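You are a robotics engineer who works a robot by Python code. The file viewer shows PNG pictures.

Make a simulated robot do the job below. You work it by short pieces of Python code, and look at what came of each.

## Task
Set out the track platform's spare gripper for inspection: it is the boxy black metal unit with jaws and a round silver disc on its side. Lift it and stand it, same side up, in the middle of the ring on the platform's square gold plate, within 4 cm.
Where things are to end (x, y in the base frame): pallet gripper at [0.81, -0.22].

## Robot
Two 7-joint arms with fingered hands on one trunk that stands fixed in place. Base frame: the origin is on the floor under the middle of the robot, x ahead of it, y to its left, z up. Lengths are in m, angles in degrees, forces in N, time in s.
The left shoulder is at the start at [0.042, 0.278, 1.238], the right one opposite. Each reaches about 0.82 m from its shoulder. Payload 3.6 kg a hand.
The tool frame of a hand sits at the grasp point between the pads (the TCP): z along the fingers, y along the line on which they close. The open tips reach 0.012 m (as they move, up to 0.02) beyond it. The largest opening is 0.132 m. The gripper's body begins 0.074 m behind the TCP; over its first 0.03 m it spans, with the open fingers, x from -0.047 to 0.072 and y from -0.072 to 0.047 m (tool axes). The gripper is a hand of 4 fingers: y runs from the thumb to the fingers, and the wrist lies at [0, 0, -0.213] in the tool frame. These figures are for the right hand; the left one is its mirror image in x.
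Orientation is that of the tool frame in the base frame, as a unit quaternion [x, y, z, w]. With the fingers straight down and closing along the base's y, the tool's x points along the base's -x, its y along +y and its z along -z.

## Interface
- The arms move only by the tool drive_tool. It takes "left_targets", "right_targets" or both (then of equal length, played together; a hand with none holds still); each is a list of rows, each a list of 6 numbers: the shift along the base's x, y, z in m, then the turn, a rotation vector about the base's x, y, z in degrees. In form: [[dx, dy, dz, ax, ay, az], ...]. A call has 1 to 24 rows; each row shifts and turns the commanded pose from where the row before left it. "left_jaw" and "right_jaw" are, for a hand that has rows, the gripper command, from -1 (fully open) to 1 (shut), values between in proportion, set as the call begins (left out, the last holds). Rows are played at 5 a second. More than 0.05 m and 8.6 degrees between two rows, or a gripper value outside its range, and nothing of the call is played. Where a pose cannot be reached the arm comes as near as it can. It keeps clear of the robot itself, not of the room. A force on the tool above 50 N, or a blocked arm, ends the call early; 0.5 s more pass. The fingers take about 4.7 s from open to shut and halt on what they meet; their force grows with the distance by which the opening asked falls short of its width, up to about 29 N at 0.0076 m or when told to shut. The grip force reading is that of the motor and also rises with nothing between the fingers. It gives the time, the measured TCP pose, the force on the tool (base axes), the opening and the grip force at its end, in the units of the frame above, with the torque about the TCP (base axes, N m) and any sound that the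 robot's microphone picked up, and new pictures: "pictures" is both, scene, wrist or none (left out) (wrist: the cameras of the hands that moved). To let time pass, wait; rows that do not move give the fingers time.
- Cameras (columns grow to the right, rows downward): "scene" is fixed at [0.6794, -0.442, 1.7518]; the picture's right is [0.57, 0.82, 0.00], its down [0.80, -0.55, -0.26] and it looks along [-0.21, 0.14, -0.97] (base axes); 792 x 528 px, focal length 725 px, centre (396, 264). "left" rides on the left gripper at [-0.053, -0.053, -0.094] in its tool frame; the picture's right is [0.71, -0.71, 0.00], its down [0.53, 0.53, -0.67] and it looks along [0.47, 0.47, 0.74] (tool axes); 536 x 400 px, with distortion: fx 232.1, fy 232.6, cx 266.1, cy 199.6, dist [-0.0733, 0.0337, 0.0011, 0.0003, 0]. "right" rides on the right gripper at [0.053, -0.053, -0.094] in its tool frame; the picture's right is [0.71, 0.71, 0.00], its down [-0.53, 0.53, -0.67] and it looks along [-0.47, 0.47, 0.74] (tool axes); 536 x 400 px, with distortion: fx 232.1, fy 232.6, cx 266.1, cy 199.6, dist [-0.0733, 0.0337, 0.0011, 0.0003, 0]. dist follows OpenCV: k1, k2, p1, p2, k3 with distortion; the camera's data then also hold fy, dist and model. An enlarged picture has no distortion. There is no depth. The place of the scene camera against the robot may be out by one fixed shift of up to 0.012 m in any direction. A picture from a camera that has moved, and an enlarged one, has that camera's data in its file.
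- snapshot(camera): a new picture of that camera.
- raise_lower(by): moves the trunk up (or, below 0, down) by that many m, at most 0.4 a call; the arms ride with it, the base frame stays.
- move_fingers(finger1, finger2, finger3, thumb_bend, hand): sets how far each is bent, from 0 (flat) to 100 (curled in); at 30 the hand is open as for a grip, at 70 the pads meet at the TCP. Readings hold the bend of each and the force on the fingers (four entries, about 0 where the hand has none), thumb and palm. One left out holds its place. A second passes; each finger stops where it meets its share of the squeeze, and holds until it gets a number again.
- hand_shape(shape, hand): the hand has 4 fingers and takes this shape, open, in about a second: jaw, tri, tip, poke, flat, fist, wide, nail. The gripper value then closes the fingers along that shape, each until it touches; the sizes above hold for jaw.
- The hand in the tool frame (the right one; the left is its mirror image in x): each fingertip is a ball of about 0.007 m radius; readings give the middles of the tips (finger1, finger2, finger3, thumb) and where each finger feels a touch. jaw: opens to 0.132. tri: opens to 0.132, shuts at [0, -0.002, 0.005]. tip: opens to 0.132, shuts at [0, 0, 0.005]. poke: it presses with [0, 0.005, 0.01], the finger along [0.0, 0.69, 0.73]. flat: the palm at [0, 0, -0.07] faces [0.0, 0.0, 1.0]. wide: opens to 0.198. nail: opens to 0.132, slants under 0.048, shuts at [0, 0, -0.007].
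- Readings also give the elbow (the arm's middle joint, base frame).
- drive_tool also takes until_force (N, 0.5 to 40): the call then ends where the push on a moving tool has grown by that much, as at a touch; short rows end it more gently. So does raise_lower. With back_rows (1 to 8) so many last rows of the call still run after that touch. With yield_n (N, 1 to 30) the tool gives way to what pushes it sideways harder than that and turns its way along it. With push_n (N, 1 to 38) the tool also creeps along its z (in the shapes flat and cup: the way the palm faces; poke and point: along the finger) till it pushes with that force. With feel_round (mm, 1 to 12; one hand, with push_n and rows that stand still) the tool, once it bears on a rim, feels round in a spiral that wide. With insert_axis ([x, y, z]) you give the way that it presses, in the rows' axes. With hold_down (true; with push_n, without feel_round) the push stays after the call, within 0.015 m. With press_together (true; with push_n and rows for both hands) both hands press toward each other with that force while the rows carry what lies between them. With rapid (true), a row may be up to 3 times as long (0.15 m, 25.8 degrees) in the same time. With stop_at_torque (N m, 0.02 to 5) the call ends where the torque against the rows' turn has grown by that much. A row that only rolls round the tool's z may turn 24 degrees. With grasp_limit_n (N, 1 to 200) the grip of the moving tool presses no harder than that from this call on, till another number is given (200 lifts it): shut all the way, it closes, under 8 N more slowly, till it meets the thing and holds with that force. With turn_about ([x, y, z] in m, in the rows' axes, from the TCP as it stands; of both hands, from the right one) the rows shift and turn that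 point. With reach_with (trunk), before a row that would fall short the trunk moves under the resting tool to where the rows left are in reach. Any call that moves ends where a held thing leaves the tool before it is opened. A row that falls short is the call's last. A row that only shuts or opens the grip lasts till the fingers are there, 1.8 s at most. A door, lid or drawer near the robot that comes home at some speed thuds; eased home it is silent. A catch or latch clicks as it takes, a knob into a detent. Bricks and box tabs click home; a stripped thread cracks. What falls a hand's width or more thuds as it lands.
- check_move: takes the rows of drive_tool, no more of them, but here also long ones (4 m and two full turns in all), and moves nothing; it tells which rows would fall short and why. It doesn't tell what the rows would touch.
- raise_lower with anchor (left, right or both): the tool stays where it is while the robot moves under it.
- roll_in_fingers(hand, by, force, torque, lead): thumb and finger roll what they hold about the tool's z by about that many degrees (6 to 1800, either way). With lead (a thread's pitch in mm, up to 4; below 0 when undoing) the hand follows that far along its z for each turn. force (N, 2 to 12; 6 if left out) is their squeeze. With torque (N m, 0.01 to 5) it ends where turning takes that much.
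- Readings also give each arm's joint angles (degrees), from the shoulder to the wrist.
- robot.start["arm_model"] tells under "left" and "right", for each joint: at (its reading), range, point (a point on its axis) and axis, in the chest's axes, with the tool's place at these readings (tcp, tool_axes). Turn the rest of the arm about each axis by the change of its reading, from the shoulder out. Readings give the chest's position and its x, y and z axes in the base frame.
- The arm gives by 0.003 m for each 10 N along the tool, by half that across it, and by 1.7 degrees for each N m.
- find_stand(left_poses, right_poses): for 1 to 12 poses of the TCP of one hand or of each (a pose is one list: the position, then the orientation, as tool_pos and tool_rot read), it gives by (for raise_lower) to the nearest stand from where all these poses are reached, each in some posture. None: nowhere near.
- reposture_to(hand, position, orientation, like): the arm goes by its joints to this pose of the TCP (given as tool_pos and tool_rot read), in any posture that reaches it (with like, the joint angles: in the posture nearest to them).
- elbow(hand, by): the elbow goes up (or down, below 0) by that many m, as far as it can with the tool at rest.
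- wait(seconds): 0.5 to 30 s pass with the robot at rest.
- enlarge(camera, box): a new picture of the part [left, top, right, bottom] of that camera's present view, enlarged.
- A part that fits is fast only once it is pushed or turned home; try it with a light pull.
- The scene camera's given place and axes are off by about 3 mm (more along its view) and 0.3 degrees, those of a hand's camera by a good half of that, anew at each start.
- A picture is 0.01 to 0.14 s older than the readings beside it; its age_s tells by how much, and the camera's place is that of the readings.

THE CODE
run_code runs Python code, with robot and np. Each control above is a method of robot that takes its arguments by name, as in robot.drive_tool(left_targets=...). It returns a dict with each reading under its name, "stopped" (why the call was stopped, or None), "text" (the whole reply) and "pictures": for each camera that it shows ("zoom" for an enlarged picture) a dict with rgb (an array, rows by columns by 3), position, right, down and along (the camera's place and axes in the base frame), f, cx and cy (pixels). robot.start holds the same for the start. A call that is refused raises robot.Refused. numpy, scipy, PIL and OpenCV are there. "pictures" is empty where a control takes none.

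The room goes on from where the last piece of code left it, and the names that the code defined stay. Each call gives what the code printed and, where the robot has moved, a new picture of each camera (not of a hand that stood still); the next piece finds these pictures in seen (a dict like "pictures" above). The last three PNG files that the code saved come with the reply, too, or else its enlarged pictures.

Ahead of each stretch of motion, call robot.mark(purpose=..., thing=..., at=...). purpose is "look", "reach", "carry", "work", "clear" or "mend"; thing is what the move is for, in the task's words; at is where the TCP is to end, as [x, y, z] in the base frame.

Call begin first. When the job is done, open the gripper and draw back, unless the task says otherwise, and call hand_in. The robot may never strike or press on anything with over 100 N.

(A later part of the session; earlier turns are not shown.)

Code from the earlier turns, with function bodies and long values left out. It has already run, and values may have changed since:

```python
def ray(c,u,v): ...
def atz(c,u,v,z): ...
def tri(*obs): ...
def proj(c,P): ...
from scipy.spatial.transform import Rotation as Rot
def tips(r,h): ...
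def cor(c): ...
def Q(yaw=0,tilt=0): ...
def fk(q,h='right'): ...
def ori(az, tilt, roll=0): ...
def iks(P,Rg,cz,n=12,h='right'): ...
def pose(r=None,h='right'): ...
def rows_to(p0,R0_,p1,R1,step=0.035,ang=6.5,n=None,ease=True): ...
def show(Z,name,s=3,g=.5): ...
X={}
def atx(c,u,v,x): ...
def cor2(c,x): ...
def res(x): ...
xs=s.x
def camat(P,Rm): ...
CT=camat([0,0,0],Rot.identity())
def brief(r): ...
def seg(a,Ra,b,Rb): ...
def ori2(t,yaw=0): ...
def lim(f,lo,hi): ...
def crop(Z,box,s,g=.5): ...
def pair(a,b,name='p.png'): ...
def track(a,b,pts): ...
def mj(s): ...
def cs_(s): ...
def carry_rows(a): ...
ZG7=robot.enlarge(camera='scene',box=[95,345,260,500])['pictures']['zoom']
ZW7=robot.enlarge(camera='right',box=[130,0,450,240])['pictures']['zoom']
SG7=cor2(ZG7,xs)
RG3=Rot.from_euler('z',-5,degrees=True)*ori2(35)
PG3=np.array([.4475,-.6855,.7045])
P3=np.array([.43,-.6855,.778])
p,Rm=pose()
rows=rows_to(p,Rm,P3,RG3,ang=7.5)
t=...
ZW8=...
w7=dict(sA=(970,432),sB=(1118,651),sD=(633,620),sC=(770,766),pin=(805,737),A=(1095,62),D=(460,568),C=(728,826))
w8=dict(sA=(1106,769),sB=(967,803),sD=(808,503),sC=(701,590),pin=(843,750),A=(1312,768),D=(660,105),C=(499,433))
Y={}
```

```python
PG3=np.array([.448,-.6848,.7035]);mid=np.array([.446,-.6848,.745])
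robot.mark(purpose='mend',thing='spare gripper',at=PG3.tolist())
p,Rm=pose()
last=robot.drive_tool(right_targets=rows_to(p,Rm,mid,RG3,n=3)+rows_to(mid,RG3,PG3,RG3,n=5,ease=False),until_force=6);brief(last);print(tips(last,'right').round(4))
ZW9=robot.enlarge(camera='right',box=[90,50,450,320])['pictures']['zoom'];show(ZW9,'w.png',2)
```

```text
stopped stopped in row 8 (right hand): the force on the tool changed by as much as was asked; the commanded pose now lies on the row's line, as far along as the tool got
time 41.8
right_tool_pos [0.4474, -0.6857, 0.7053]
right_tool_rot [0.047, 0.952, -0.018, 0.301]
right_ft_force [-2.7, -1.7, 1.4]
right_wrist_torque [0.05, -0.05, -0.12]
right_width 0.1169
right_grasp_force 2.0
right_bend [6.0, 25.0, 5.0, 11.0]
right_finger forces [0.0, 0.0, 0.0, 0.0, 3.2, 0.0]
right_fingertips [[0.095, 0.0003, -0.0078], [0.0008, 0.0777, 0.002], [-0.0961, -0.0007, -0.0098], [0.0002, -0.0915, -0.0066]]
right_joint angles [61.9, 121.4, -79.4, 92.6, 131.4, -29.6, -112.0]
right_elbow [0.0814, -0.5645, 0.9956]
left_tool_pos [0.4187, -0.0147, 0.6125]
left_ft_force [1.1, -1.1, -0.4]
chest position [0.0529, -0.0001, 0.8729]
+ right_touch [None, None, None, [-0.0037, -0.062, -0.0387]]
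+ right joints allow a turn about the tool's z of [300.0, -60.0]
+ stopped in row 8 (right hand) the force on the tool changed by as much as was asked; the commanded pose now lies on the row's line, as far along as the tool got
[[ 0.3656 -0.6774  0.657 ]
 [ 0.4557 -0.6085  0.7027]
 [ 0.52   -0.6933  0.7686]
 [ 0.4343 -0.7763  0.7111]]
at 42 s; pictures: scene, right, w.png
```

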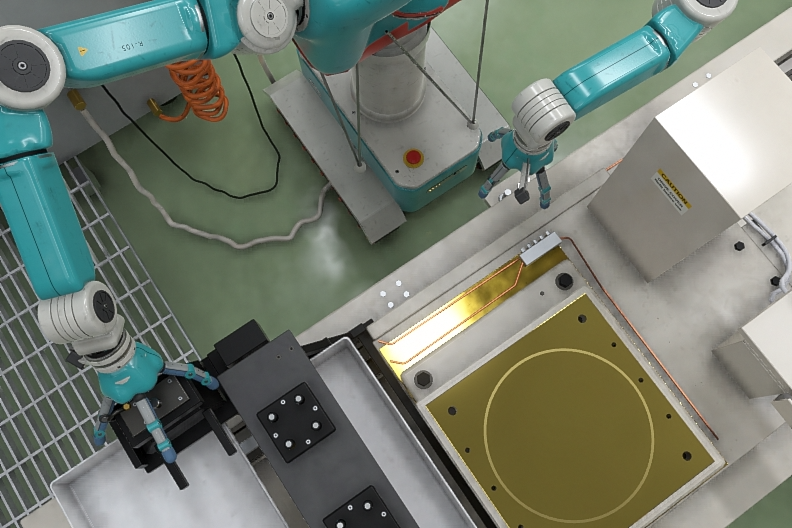

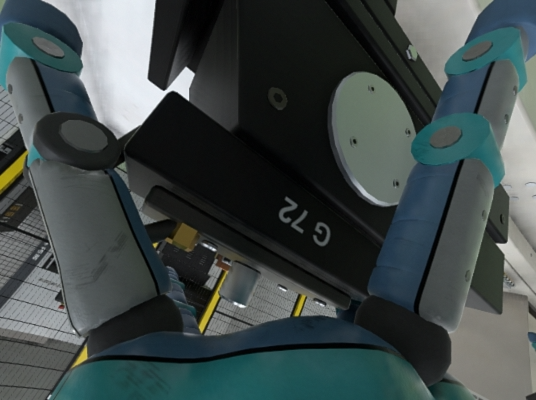

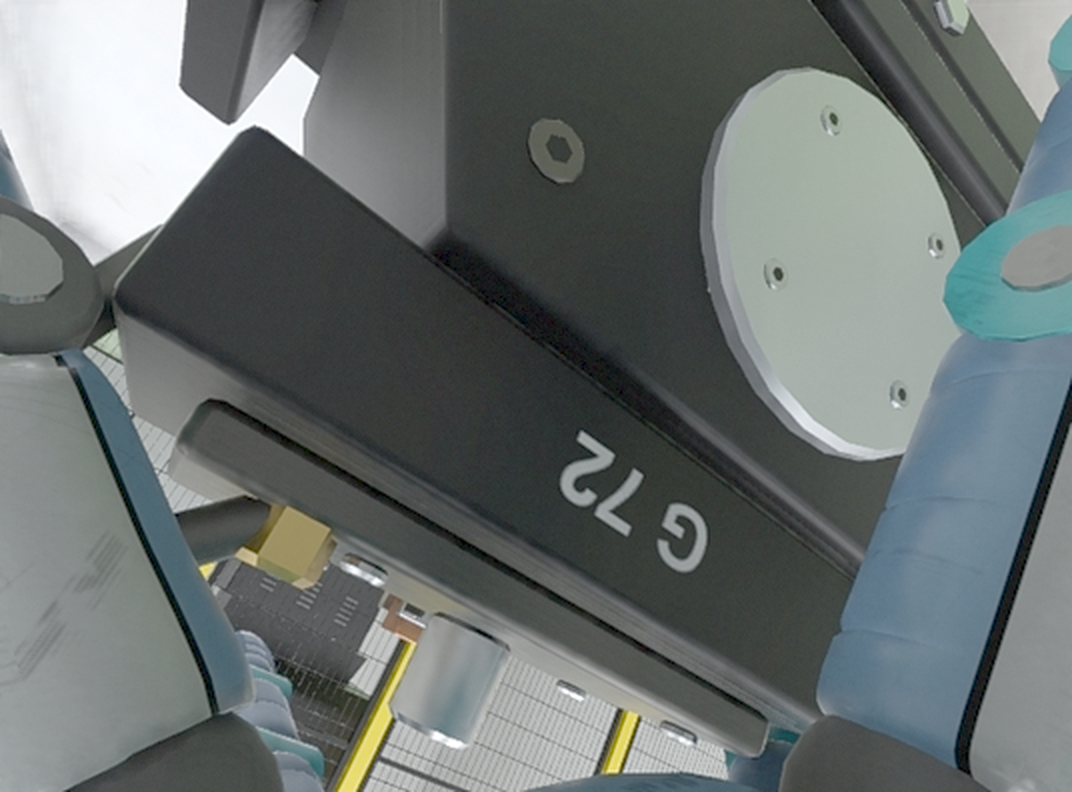

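```python
last=robot.drive_tool(right_targets=[[0]*6],right_jaw=1);brief(last);print(tips(last,'right').round(4))
def touches(r):
    p,Rm=pose(r);return [None if t is None else (p+Rm.apply(t)).round(4).tolist() for t in r.get('right_touch',[])]
print(touches(last))
ZW10=robot.enlarge(camera='right',box=[30,20,430,320])['pictures']['zoom'];show(ZW10,'w.png',2)
ZG10=robot.enlarge(camera='scene',box=[75,335,260,490])['pictures']['zoom'];show(ZG10,'g.png',2)
```

```text
stopped None
time 42.5
right_tool_pos [0.4473, -0.6848, 0.7072]
right_tool_rot [0.046, 0.952, -0.014, 0.303]
right_ft_force [-3.8, -3.5, 3.6]
right_wrist_torque [0.05, -0.03, -0.11]
right_width 0.1298
right_grasp_force 4.8
right_bend [9.0, 32.0, 6.0, 24.0]
right_finger forces [0.0, 9.0, 0.1, 0.0, 15.0, 0.0]
right_fingertips [[0.0918, -0.0006, -0.006], [-0.0003, 0.0692, 0.0062], [-0.0953, -0.0001, -0.0072], [0.0007, -0.0737, 0.0036]]
right_joint angles [62.5, 121.4, -79.9, 92.2, 132.8, -29.9, -113.4]
right_elbow [0.0814, -0.5645, 0.9956]
left_tool_pos [0.4187, -0.0146, 0.6125]
left_ft_force [-0.4, -0.4, -0.6]
chest position [0.0527, 0.0, 0.873]
+ left_mean force [0.03, 0.07, 0.23]
+ right_mean force [-3.14, -2.66, 3.09]
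+ right_touch [None, [-0.0001, 0.0553, -0.0349], None, [0.0014, -0.0566, -0.0365]]
+ right joints allow a turn about the tool's z of [300.0, -60.0]
[[ 0.3692 -0.6778  0.659 ]
 [ 0.4578 -0.6163  0.7024]
 [ 0.5206 -0.692   0.7682]
 [ 0.4417 -0.7583  0.7038]]
[None, [0.4326, -0.6279, 0.7358], None, [0.4197, -0.739, 0.7361]]
at 42 s; pictures: scene, right, w.png, g.png
```

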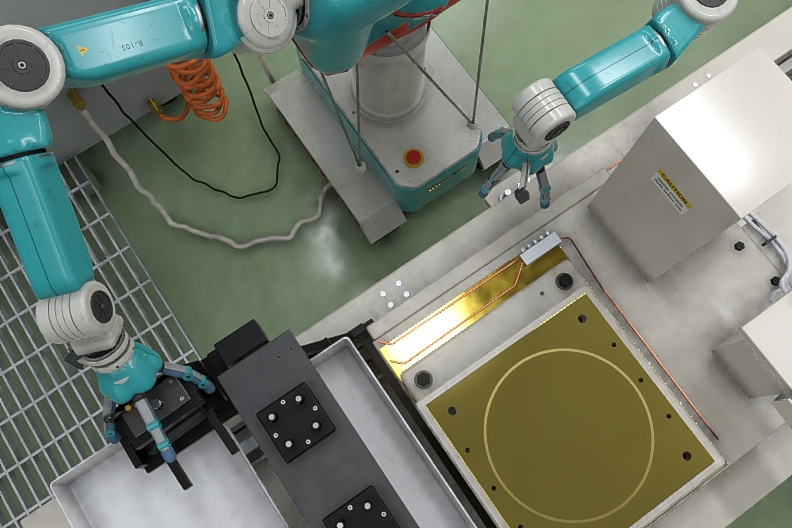

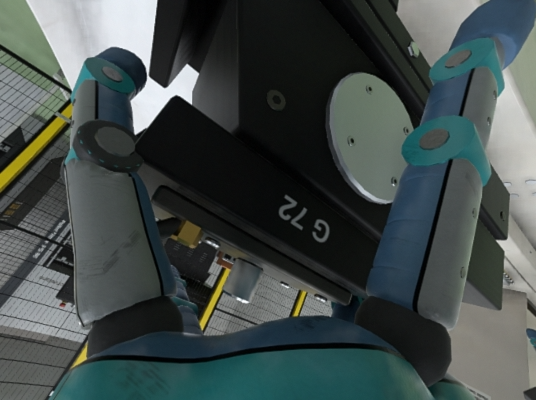

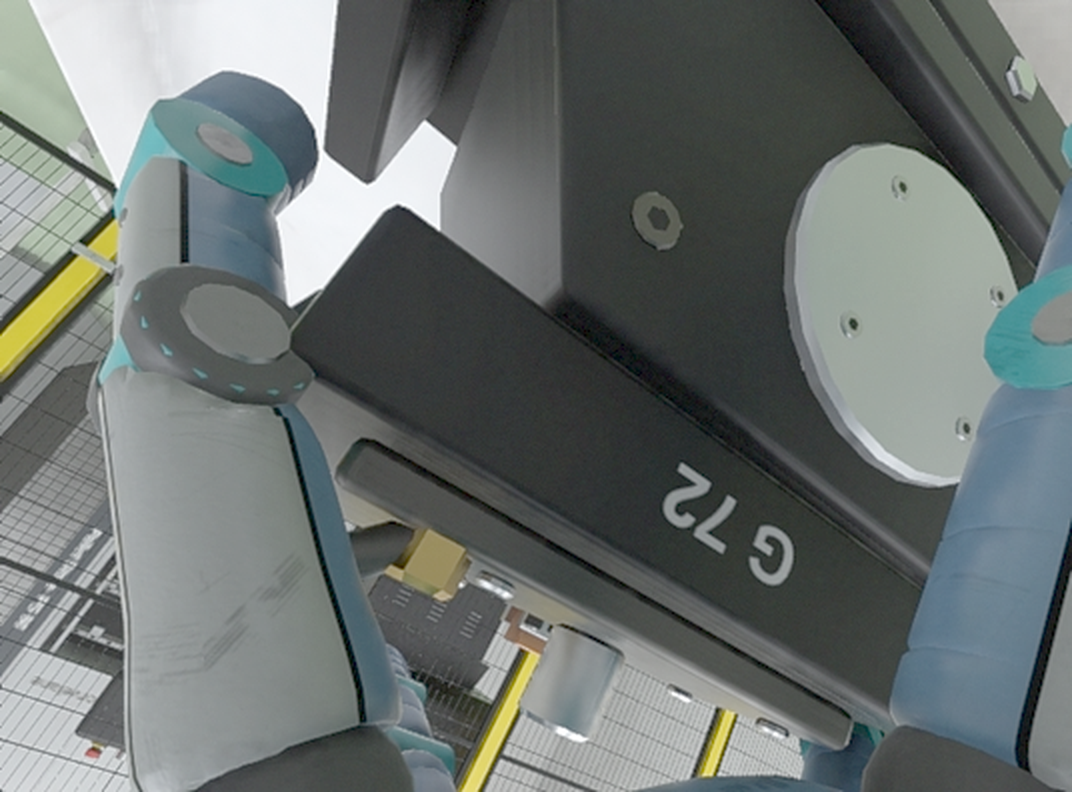

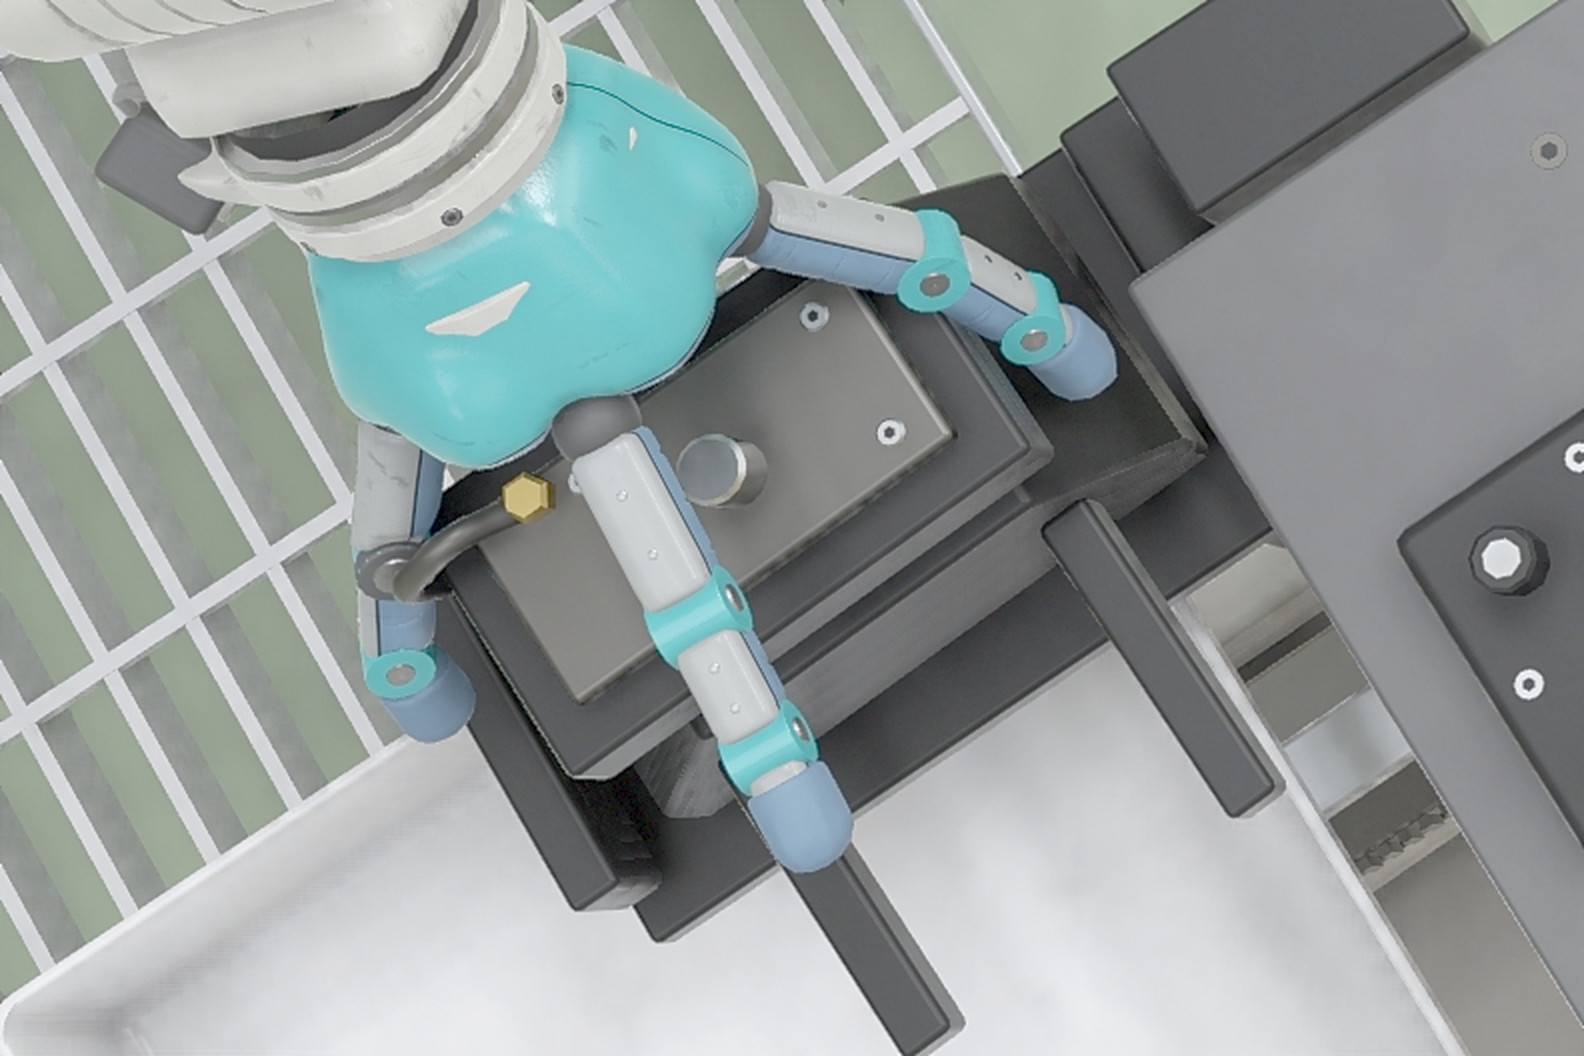

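```python
last=robot.wait(seconds=2.0);brief(last);print(tips(last,'right').round(4));print(touches(last))
ZW10=robot.enlarge(camera='right',box=[30,20,430,320])['pictures']['zoom'];show(ZW10,'w.png',2)
ZG10=robot.enlarge(camera='scene',box=[75,335,260,490])['pictures']['zoom'];show(ZG10,'g.png',2)
```

```text
stopped None
time 44.5
right_tool_pos [0.4475, -0.6847, 0.7074]
right_tool_rot [0.046, 0.952, -0.013, 0.303]
right_ft_force [-3.4, -0.7, 2.5]
right_wrist_torque [0.1, -0.03, -0.07]
right_width 0.1287
right_grasp_force 5.0
right_bend [12.0, 33.0, 7.0, 31.0]
right_finger forces [0.0, 10.6, 0.1, 0.1, 16.1, 0.1]
right_fingertips [[0.0892, -0.0001, -0.004], [0.0002, 0.0675, 0.0065], [-0.094, 0.0001, -0.0078], [0.0007, -0.073, 0.0046]]
right_joint angles [62.6, 121.4, -80.0, 92.3, 133.0, -30.0, -113.5]
right_elbow [0.0814, -0.5645, 0.9956]
left_tool_pos [0.4177, -0.0144, 0.6127]
left_ft_force [0.2, -0.1, 0.0]
chest position [0.0527, 0.0001, 0.873]
+ left_mean force [0.07, 0.07, -0.08]
+ right_mean force [-3.6, -1.6, 3.48]
+ right_touch [None, [0.0001, 0.0558, -0.0348], None, [-0.0033, -0.0589, -0.0347]]
[[ 0.3727 -0.6775  0.6591]
 [ 0.4575 -0.6178  0.7022]
 [ 0.5194 -0.6917  0.7681]
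 [ 0.4426 -0.7576  0.703 ]]
[None, [0.4327, -0.6273, 0.7359], None, [0.4246, -0.7418, 0.7374]]
at 44 s; pictures: scene, w.png, g.png
```

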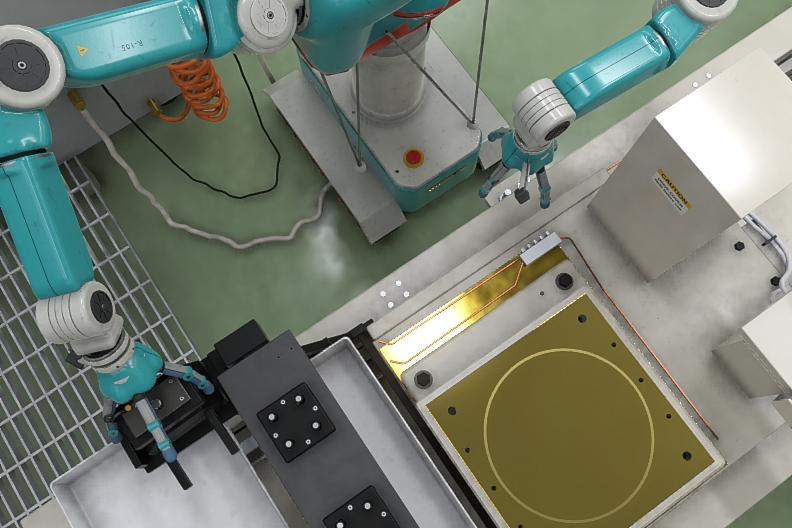

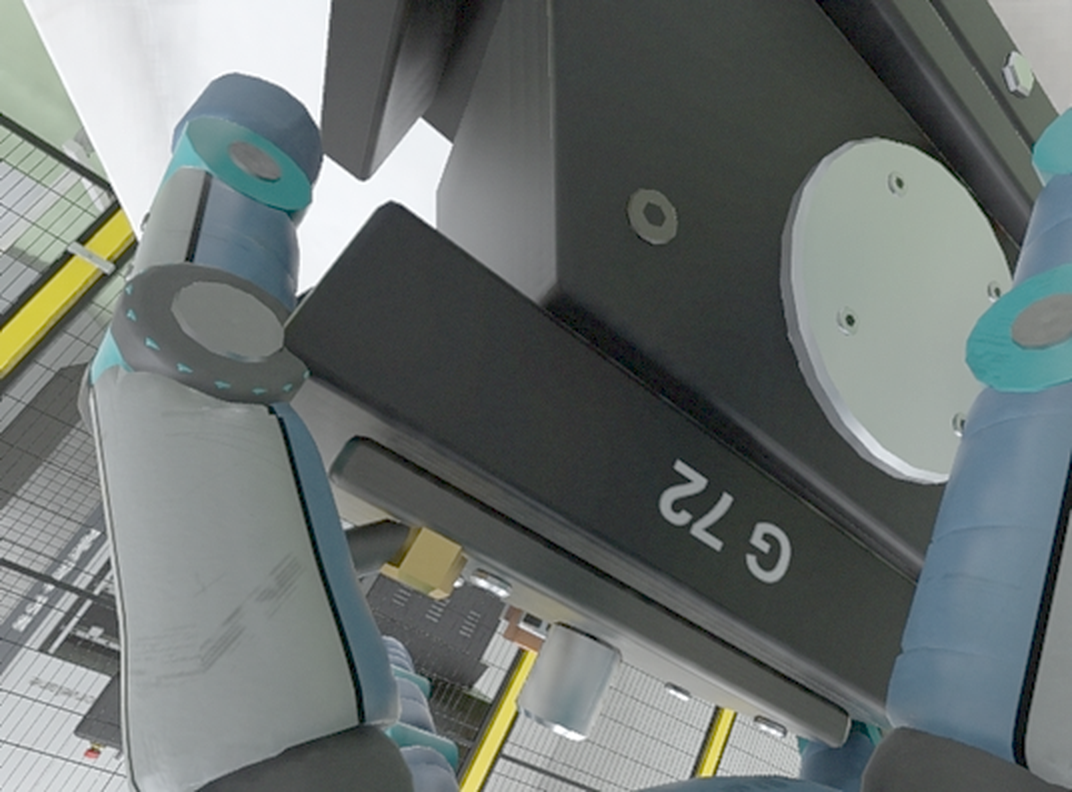

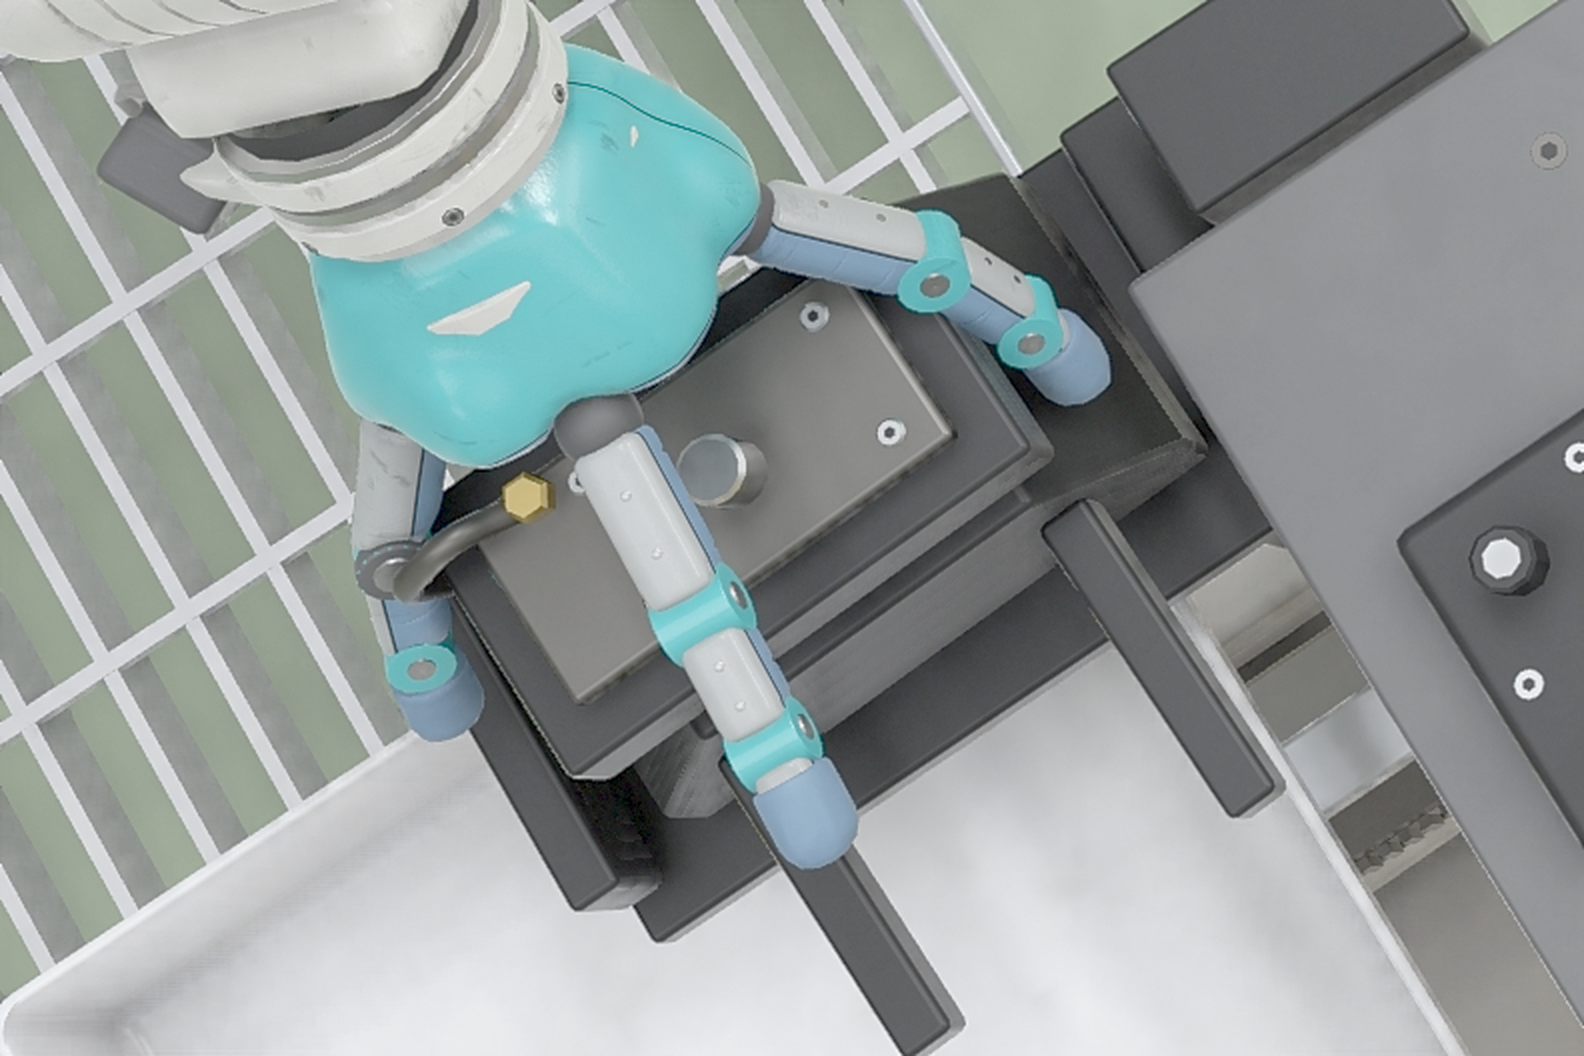

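```python
last=robot.move_fingers(hand='right',finger2=70,thumb_bend=60);brief(last);print(tips(last,'right').round(4));print(touches(last))
ZW10=robot.enlarge(camera='right',box=[30,20,430,320])['pictures']['zoom'];show(ZW10,'w.png',2)
ZG10=robot.enlarge(camera='scene',box=[75,335,260,490])['pictures']['zoom'];show(ZG10,'g.png',2)
```

```text
stopped None
time 45.5
right_tool_pos [0.4481, -0.6843, 0.7063]
right_tool_rot [0.046, 0.952, -0.012, 0.303]
right_ft_force [-2.3, -0.2, 0.7]
right_wrist_torque [0.13, -0.09, -0.12]
right_width 0.098
right_grasp_force 3.9
right_bend [12.0, 37.0, 7.0, 34.0]
right_finger forces [0.1, 1.9, 0.0, 0.0, 5.2, 0.0]
right_fingertips [[0.0904, 0.0007, -0.0044], [-0.0001, 0.062, 0.0063], [-0.094, 0.0001, -0.0078], [-0.0004, -0.0687, 0.0037]]
right_joint angles [62.6, 121.2, -80.0, 92.3, 133.1, -29.9, -113.5]
right_elbow [0.0808, -0.5687, 0.9965]
left_tool_pos [0.4179, -0.0144, 0.6126]
left_ft_force [0.0, -0.7, 0.1]
chest position [0.0529, 0.0, 0.8729]
+ left_mean force [-0.47, -0.19, -0.17]
+ right_mean force [-2.6, -0.85, 1.79]
+ right_touch [None, [0.0017, 0.0539, -0.0378], None, [-0.0054, -0.0605, -0.0379]]
[[ 0.3722 -0.6761  0.6577]
 [ 0.4577 -0.6229  0.7015]
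 [ 0.52   -0.6914  0.767 ]
 [ 0.444  -0.7529  0.7032]]
[None, [0.4301, -0.6286, 0.7364], None, [0.4249, -0.743, 0.74]]
at 46 s; pictures: scene, right, w.png, g.png
```

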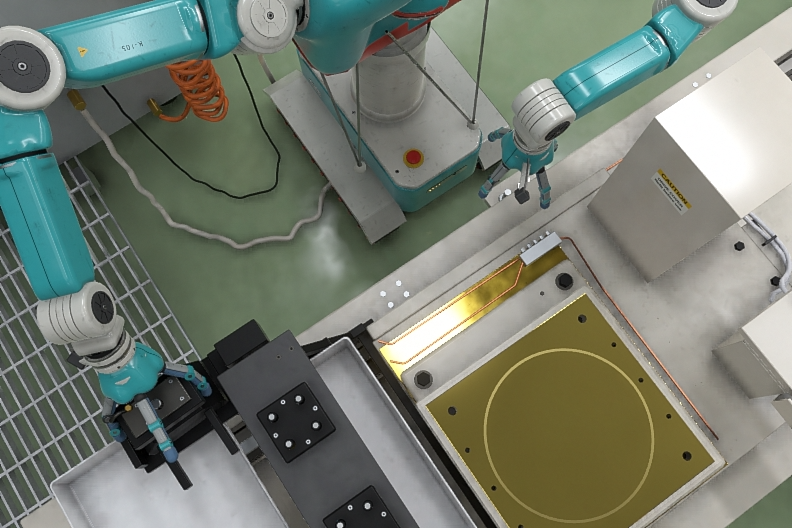

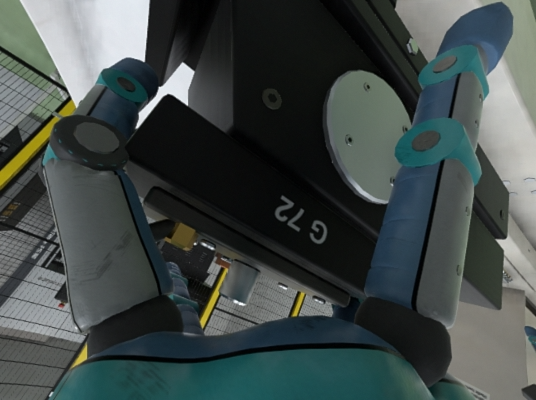

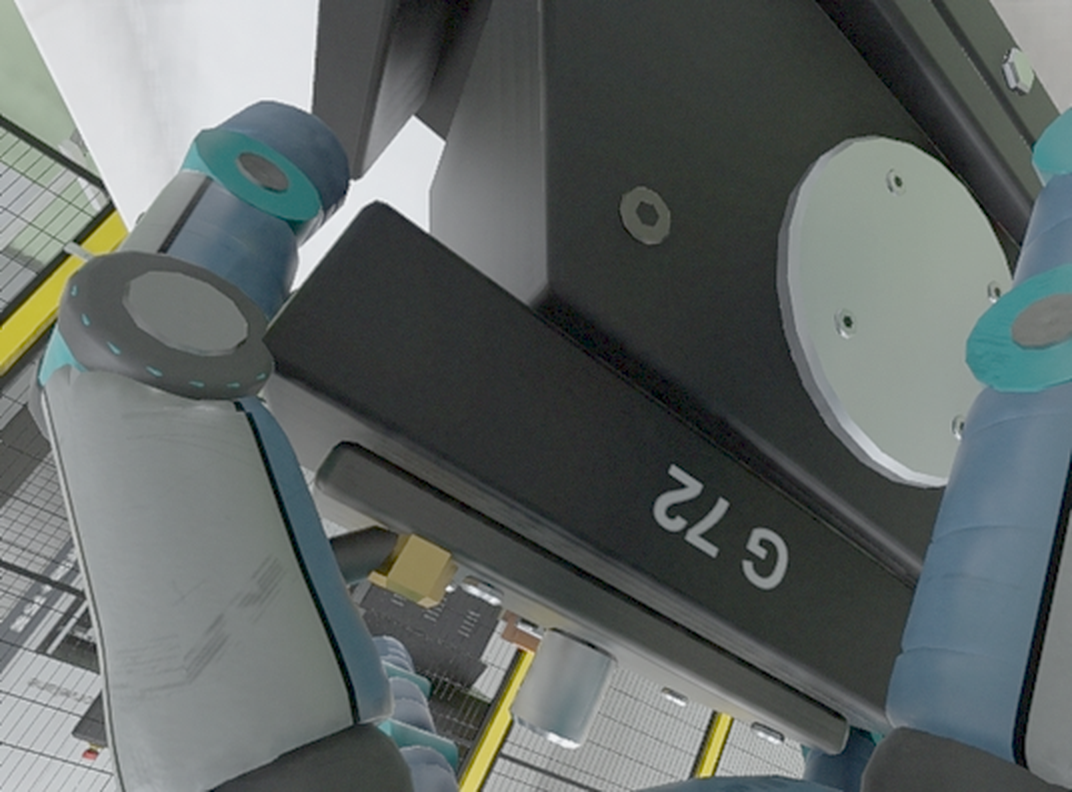

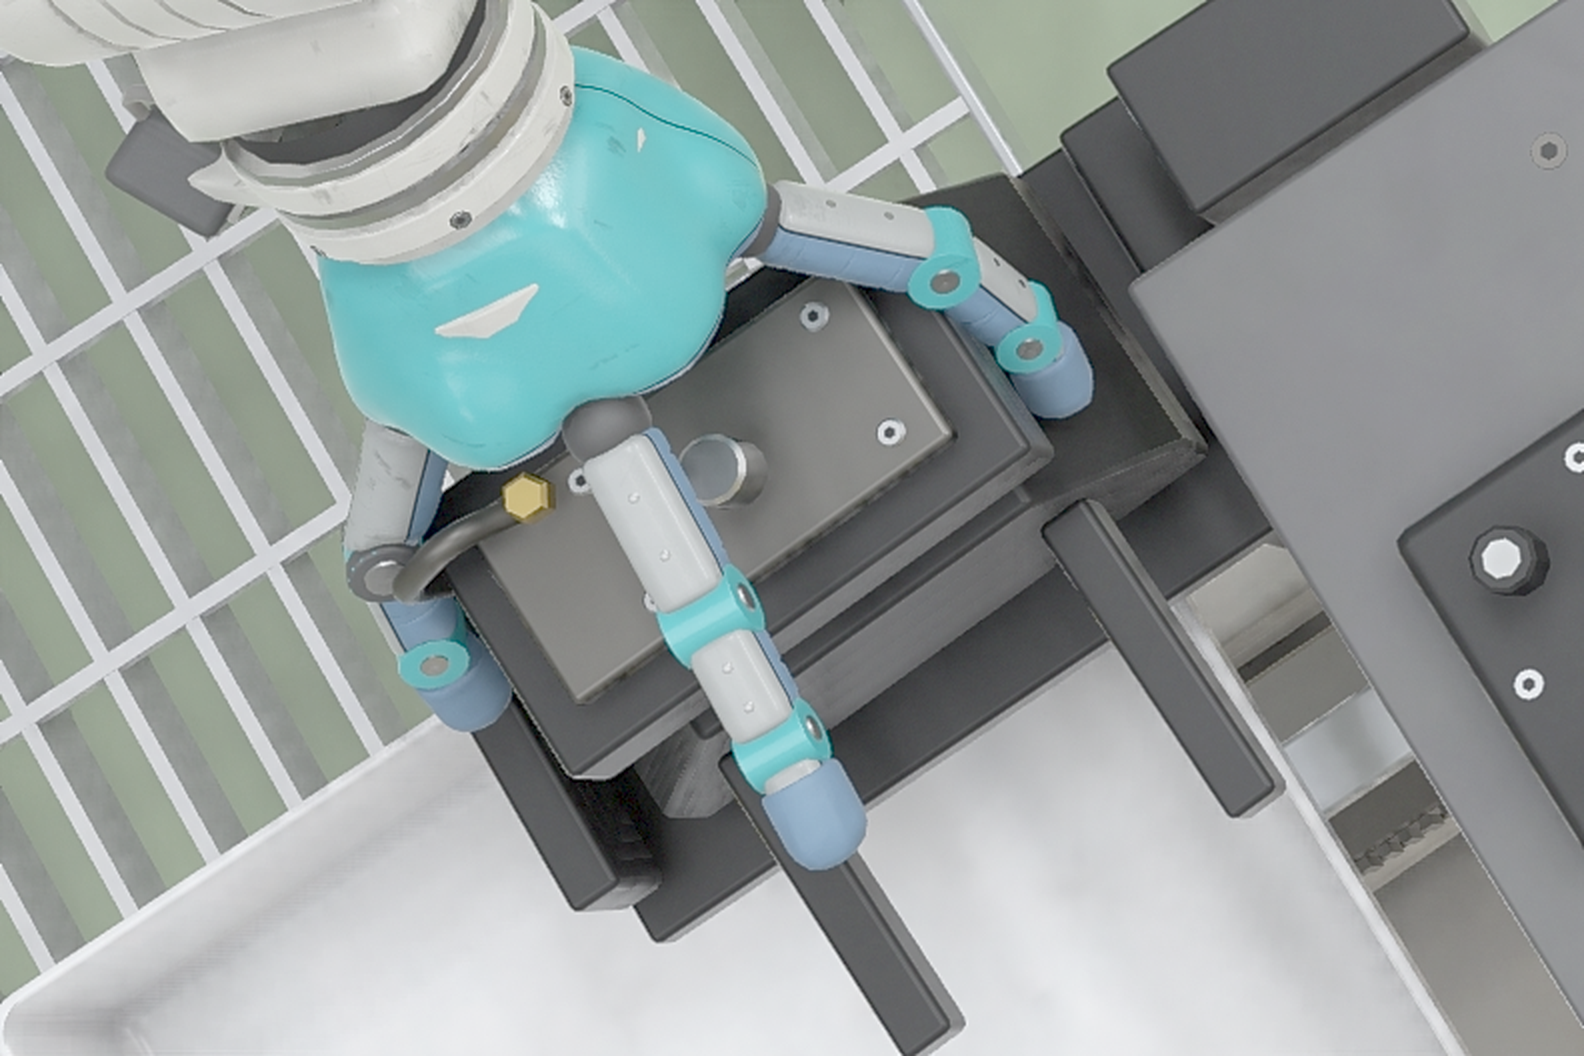

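```python
def fing(r):
    for k in ('stopped','time','right_tool_pos','right_mean force','right_ft_force','right_wrist_torque','right_width','right_grasp_force','right_bend','right_finger forces','right_fingertips','right_touch'): print(k,r.get(k))
    print(tips(r,'right').round(4).tolist());print(touches(r))
def pics():
    global ZW10,ZG10
    ZW10=robot.enlarge(camera='right',box=[30,20,430,320])['pictures']['zoom'];show(ZW10,'w.png',2)
    ZG10=robot.enlarge(camera='scene',box=[75,335,260,490])['pictures']['zoom'];show(ZG10,'g.png',2)
last=robot.wait(seconds=2.0);fing(last);pics()
```

```text
stopped None
time 47.5
right_tool_pos [0.4486, -0.6841, 0.706]
right_mean force [-2.22, 0.42, 0.08]
right_ft_force [-1.8, 0.7, 0.7]
right_wrist_torque [0.16, -0.08, -0.09]
right_width 0.0963
right_grasp_force 3.2
right_bend [12.0, 38.0, 7.0, 36.0]
right_finger forces [0.0, 2.0, 0.0, 0.1, 4.2, 0.0]
right_fingertips [[0.0904, 0.0007, -0.0044], [-0.0001, 0.0603, 0.0049], [-0.094, 0.0001, -0.0078], [0.0, -0.0647, 0.0042]]
right_touch [None, [0.0009, 0.0547, 0.0079], None, [-0.0043, -0.0611, -0.0364]]
[[0.3728, -0.6759, 0.6572], [0.4572, -0.6243, 0.7025], [0.5204, -0.6912, 0.7668], [0.4449, -0.7487, 0.7021]]
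[None, [0.4576, -0.63, 0.6994], None, [0.4253, -0.7435, 0.7377]]
at 48 s; pictures: scene, w.png, g.png
```

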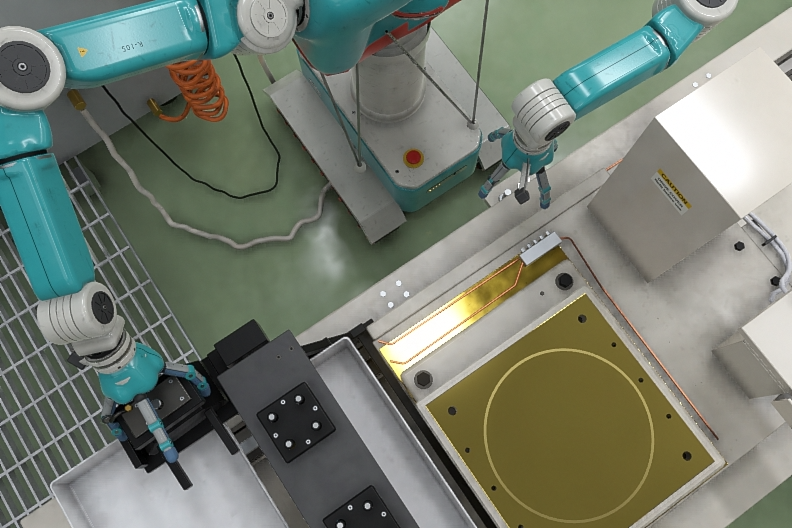

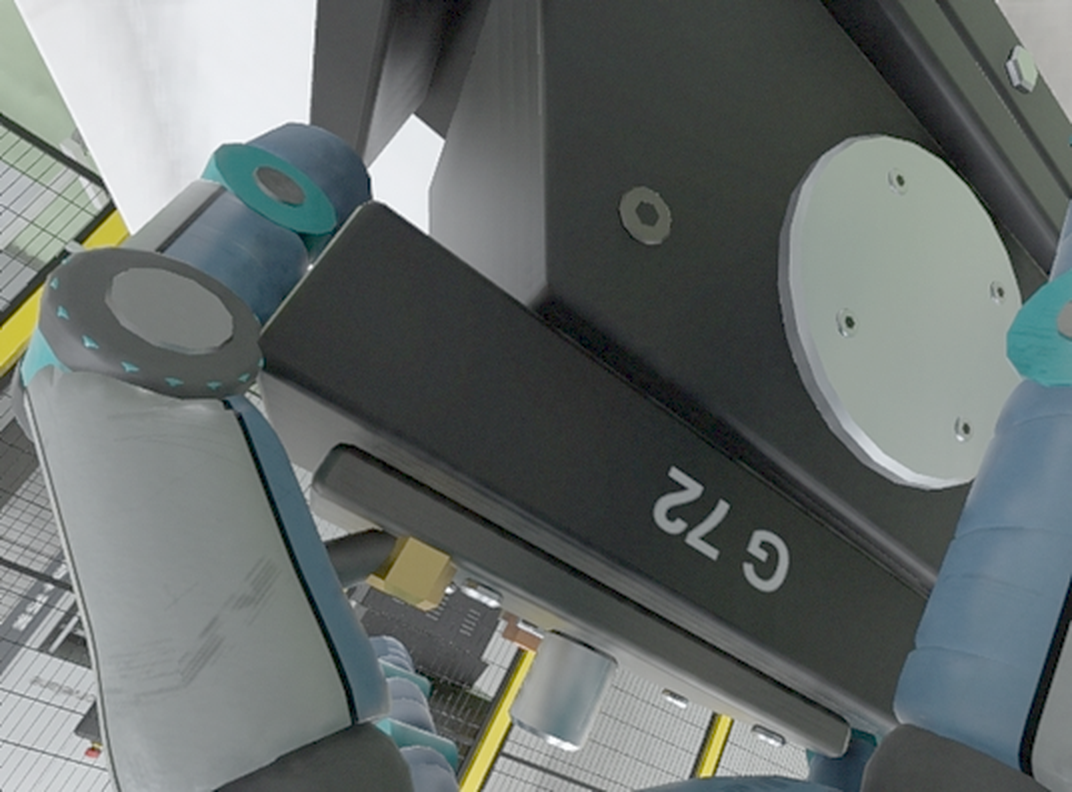

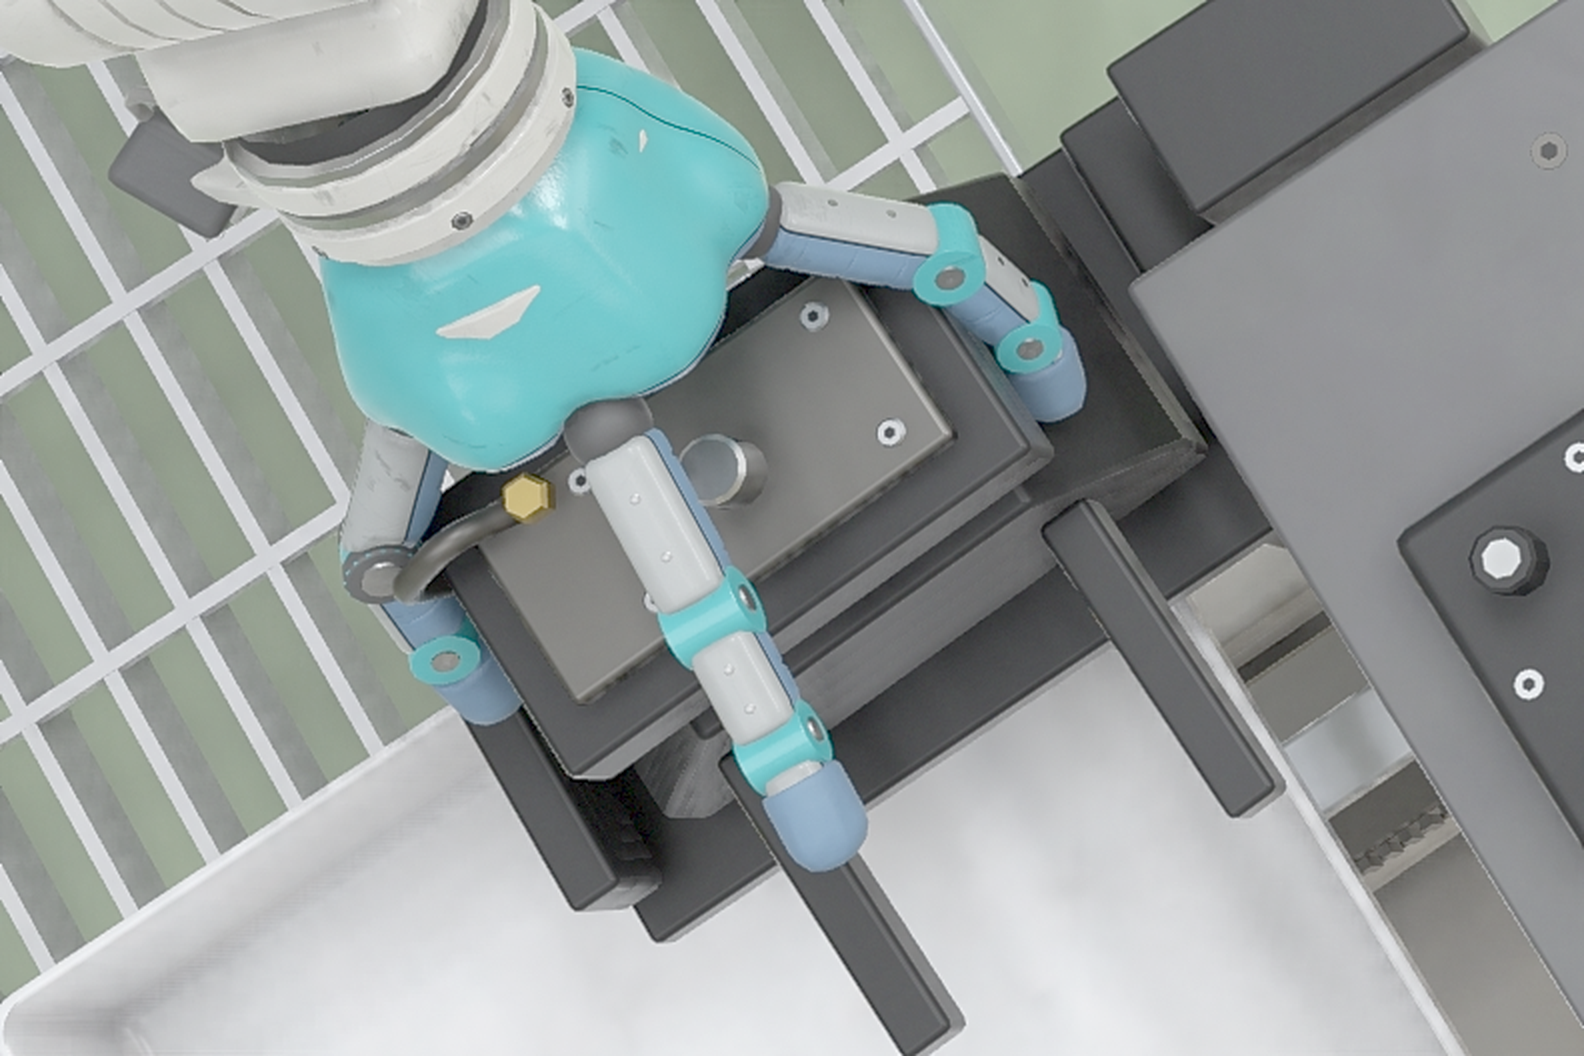

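```python
last=robot.drive_tool(right_targets=[[-.003,0,.002,0,0,0]]);fing(last)
last=robot.drive_tool(right_targets=[[0]*6]*8,right_jaw=1,grasp_limit_n=200);print();fing(last);pics()
```

```text
stopped None
time 48.2
right_tool_pos [0.4458, -0.6827, 0.7075]
right_mean force None
right_ft_force [-0.7, 0.2, 0.5]
right_wrist_torque [0.1, -0.06, -0.01]
right_width 0.0961
right_grasp_force 1.7
right_bend [12.0, 38.0, 7.0, 36.0]
right_finger forces [0.0, 1.5, 0.0, 0.0, 1.7, 0.1]
right_fingertips [[0.0904, 0.0007, -0.0044], [-0.0003, 0.0586, 0.0047], [-0.094, 0.0001, -0.0078], [0.0, -0.0647, 0.0042]]
right_touch [None, [0.0, 0.0556, 0.0045], None, [-0.0034, -0.0599, -0.0348]]
[[0.37, -0.6747, 0.6587], [0.4542, -0.6246, 0.7042], [0.5176, -0.6896, 0.7683], [0.4423, -0.7473, 0.7037]]
[None, [0.4535, -0.6276, 0.7042], None, [0.4229, -0.7409, 0.7375]]

stopped None
time 49.9
right_tool_pos [0.4451, -0.6848, 0.7079]
right_mean force [-0.57, -2.66, 0.16]
right_ft_force [-0.4, -2.7, 0.8]
right_wrist_torque [0.46, -0.11, 0.21]
right_width 0.1037
right_grasp_force 28.8
right_bend [27.0, 40.0, 20.0, 39.0]
right_finger forces [0.0, 28.6, 0.1, 0.0, 32.8, 0.0]
right_fingertips [[0.0758, -0.0004, 0.0033], [-0.0004, 0.0575, 0.0054], [-0.0799, 0.0004, 0.0022], [-0.0012, -0.0533, 0.0049]]
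right_touch [None, [-0.0001, 0.0547, 0.0027], None, [-0.0003, -0.0545, -0.0091]]
[[0.3855, -0.6792, 0.6613], [0.4537, -0.6278, 0.7045], [0.5112, -0.691, 0.7524], [0.4441, -0.7382, 0.7039]]
[None, [0.4517, -0.6304, 0.7065], None, [0.4352, -0.7387, 0.7147]]
at 50 s; pictures: scene, right, w.png, g.png
```

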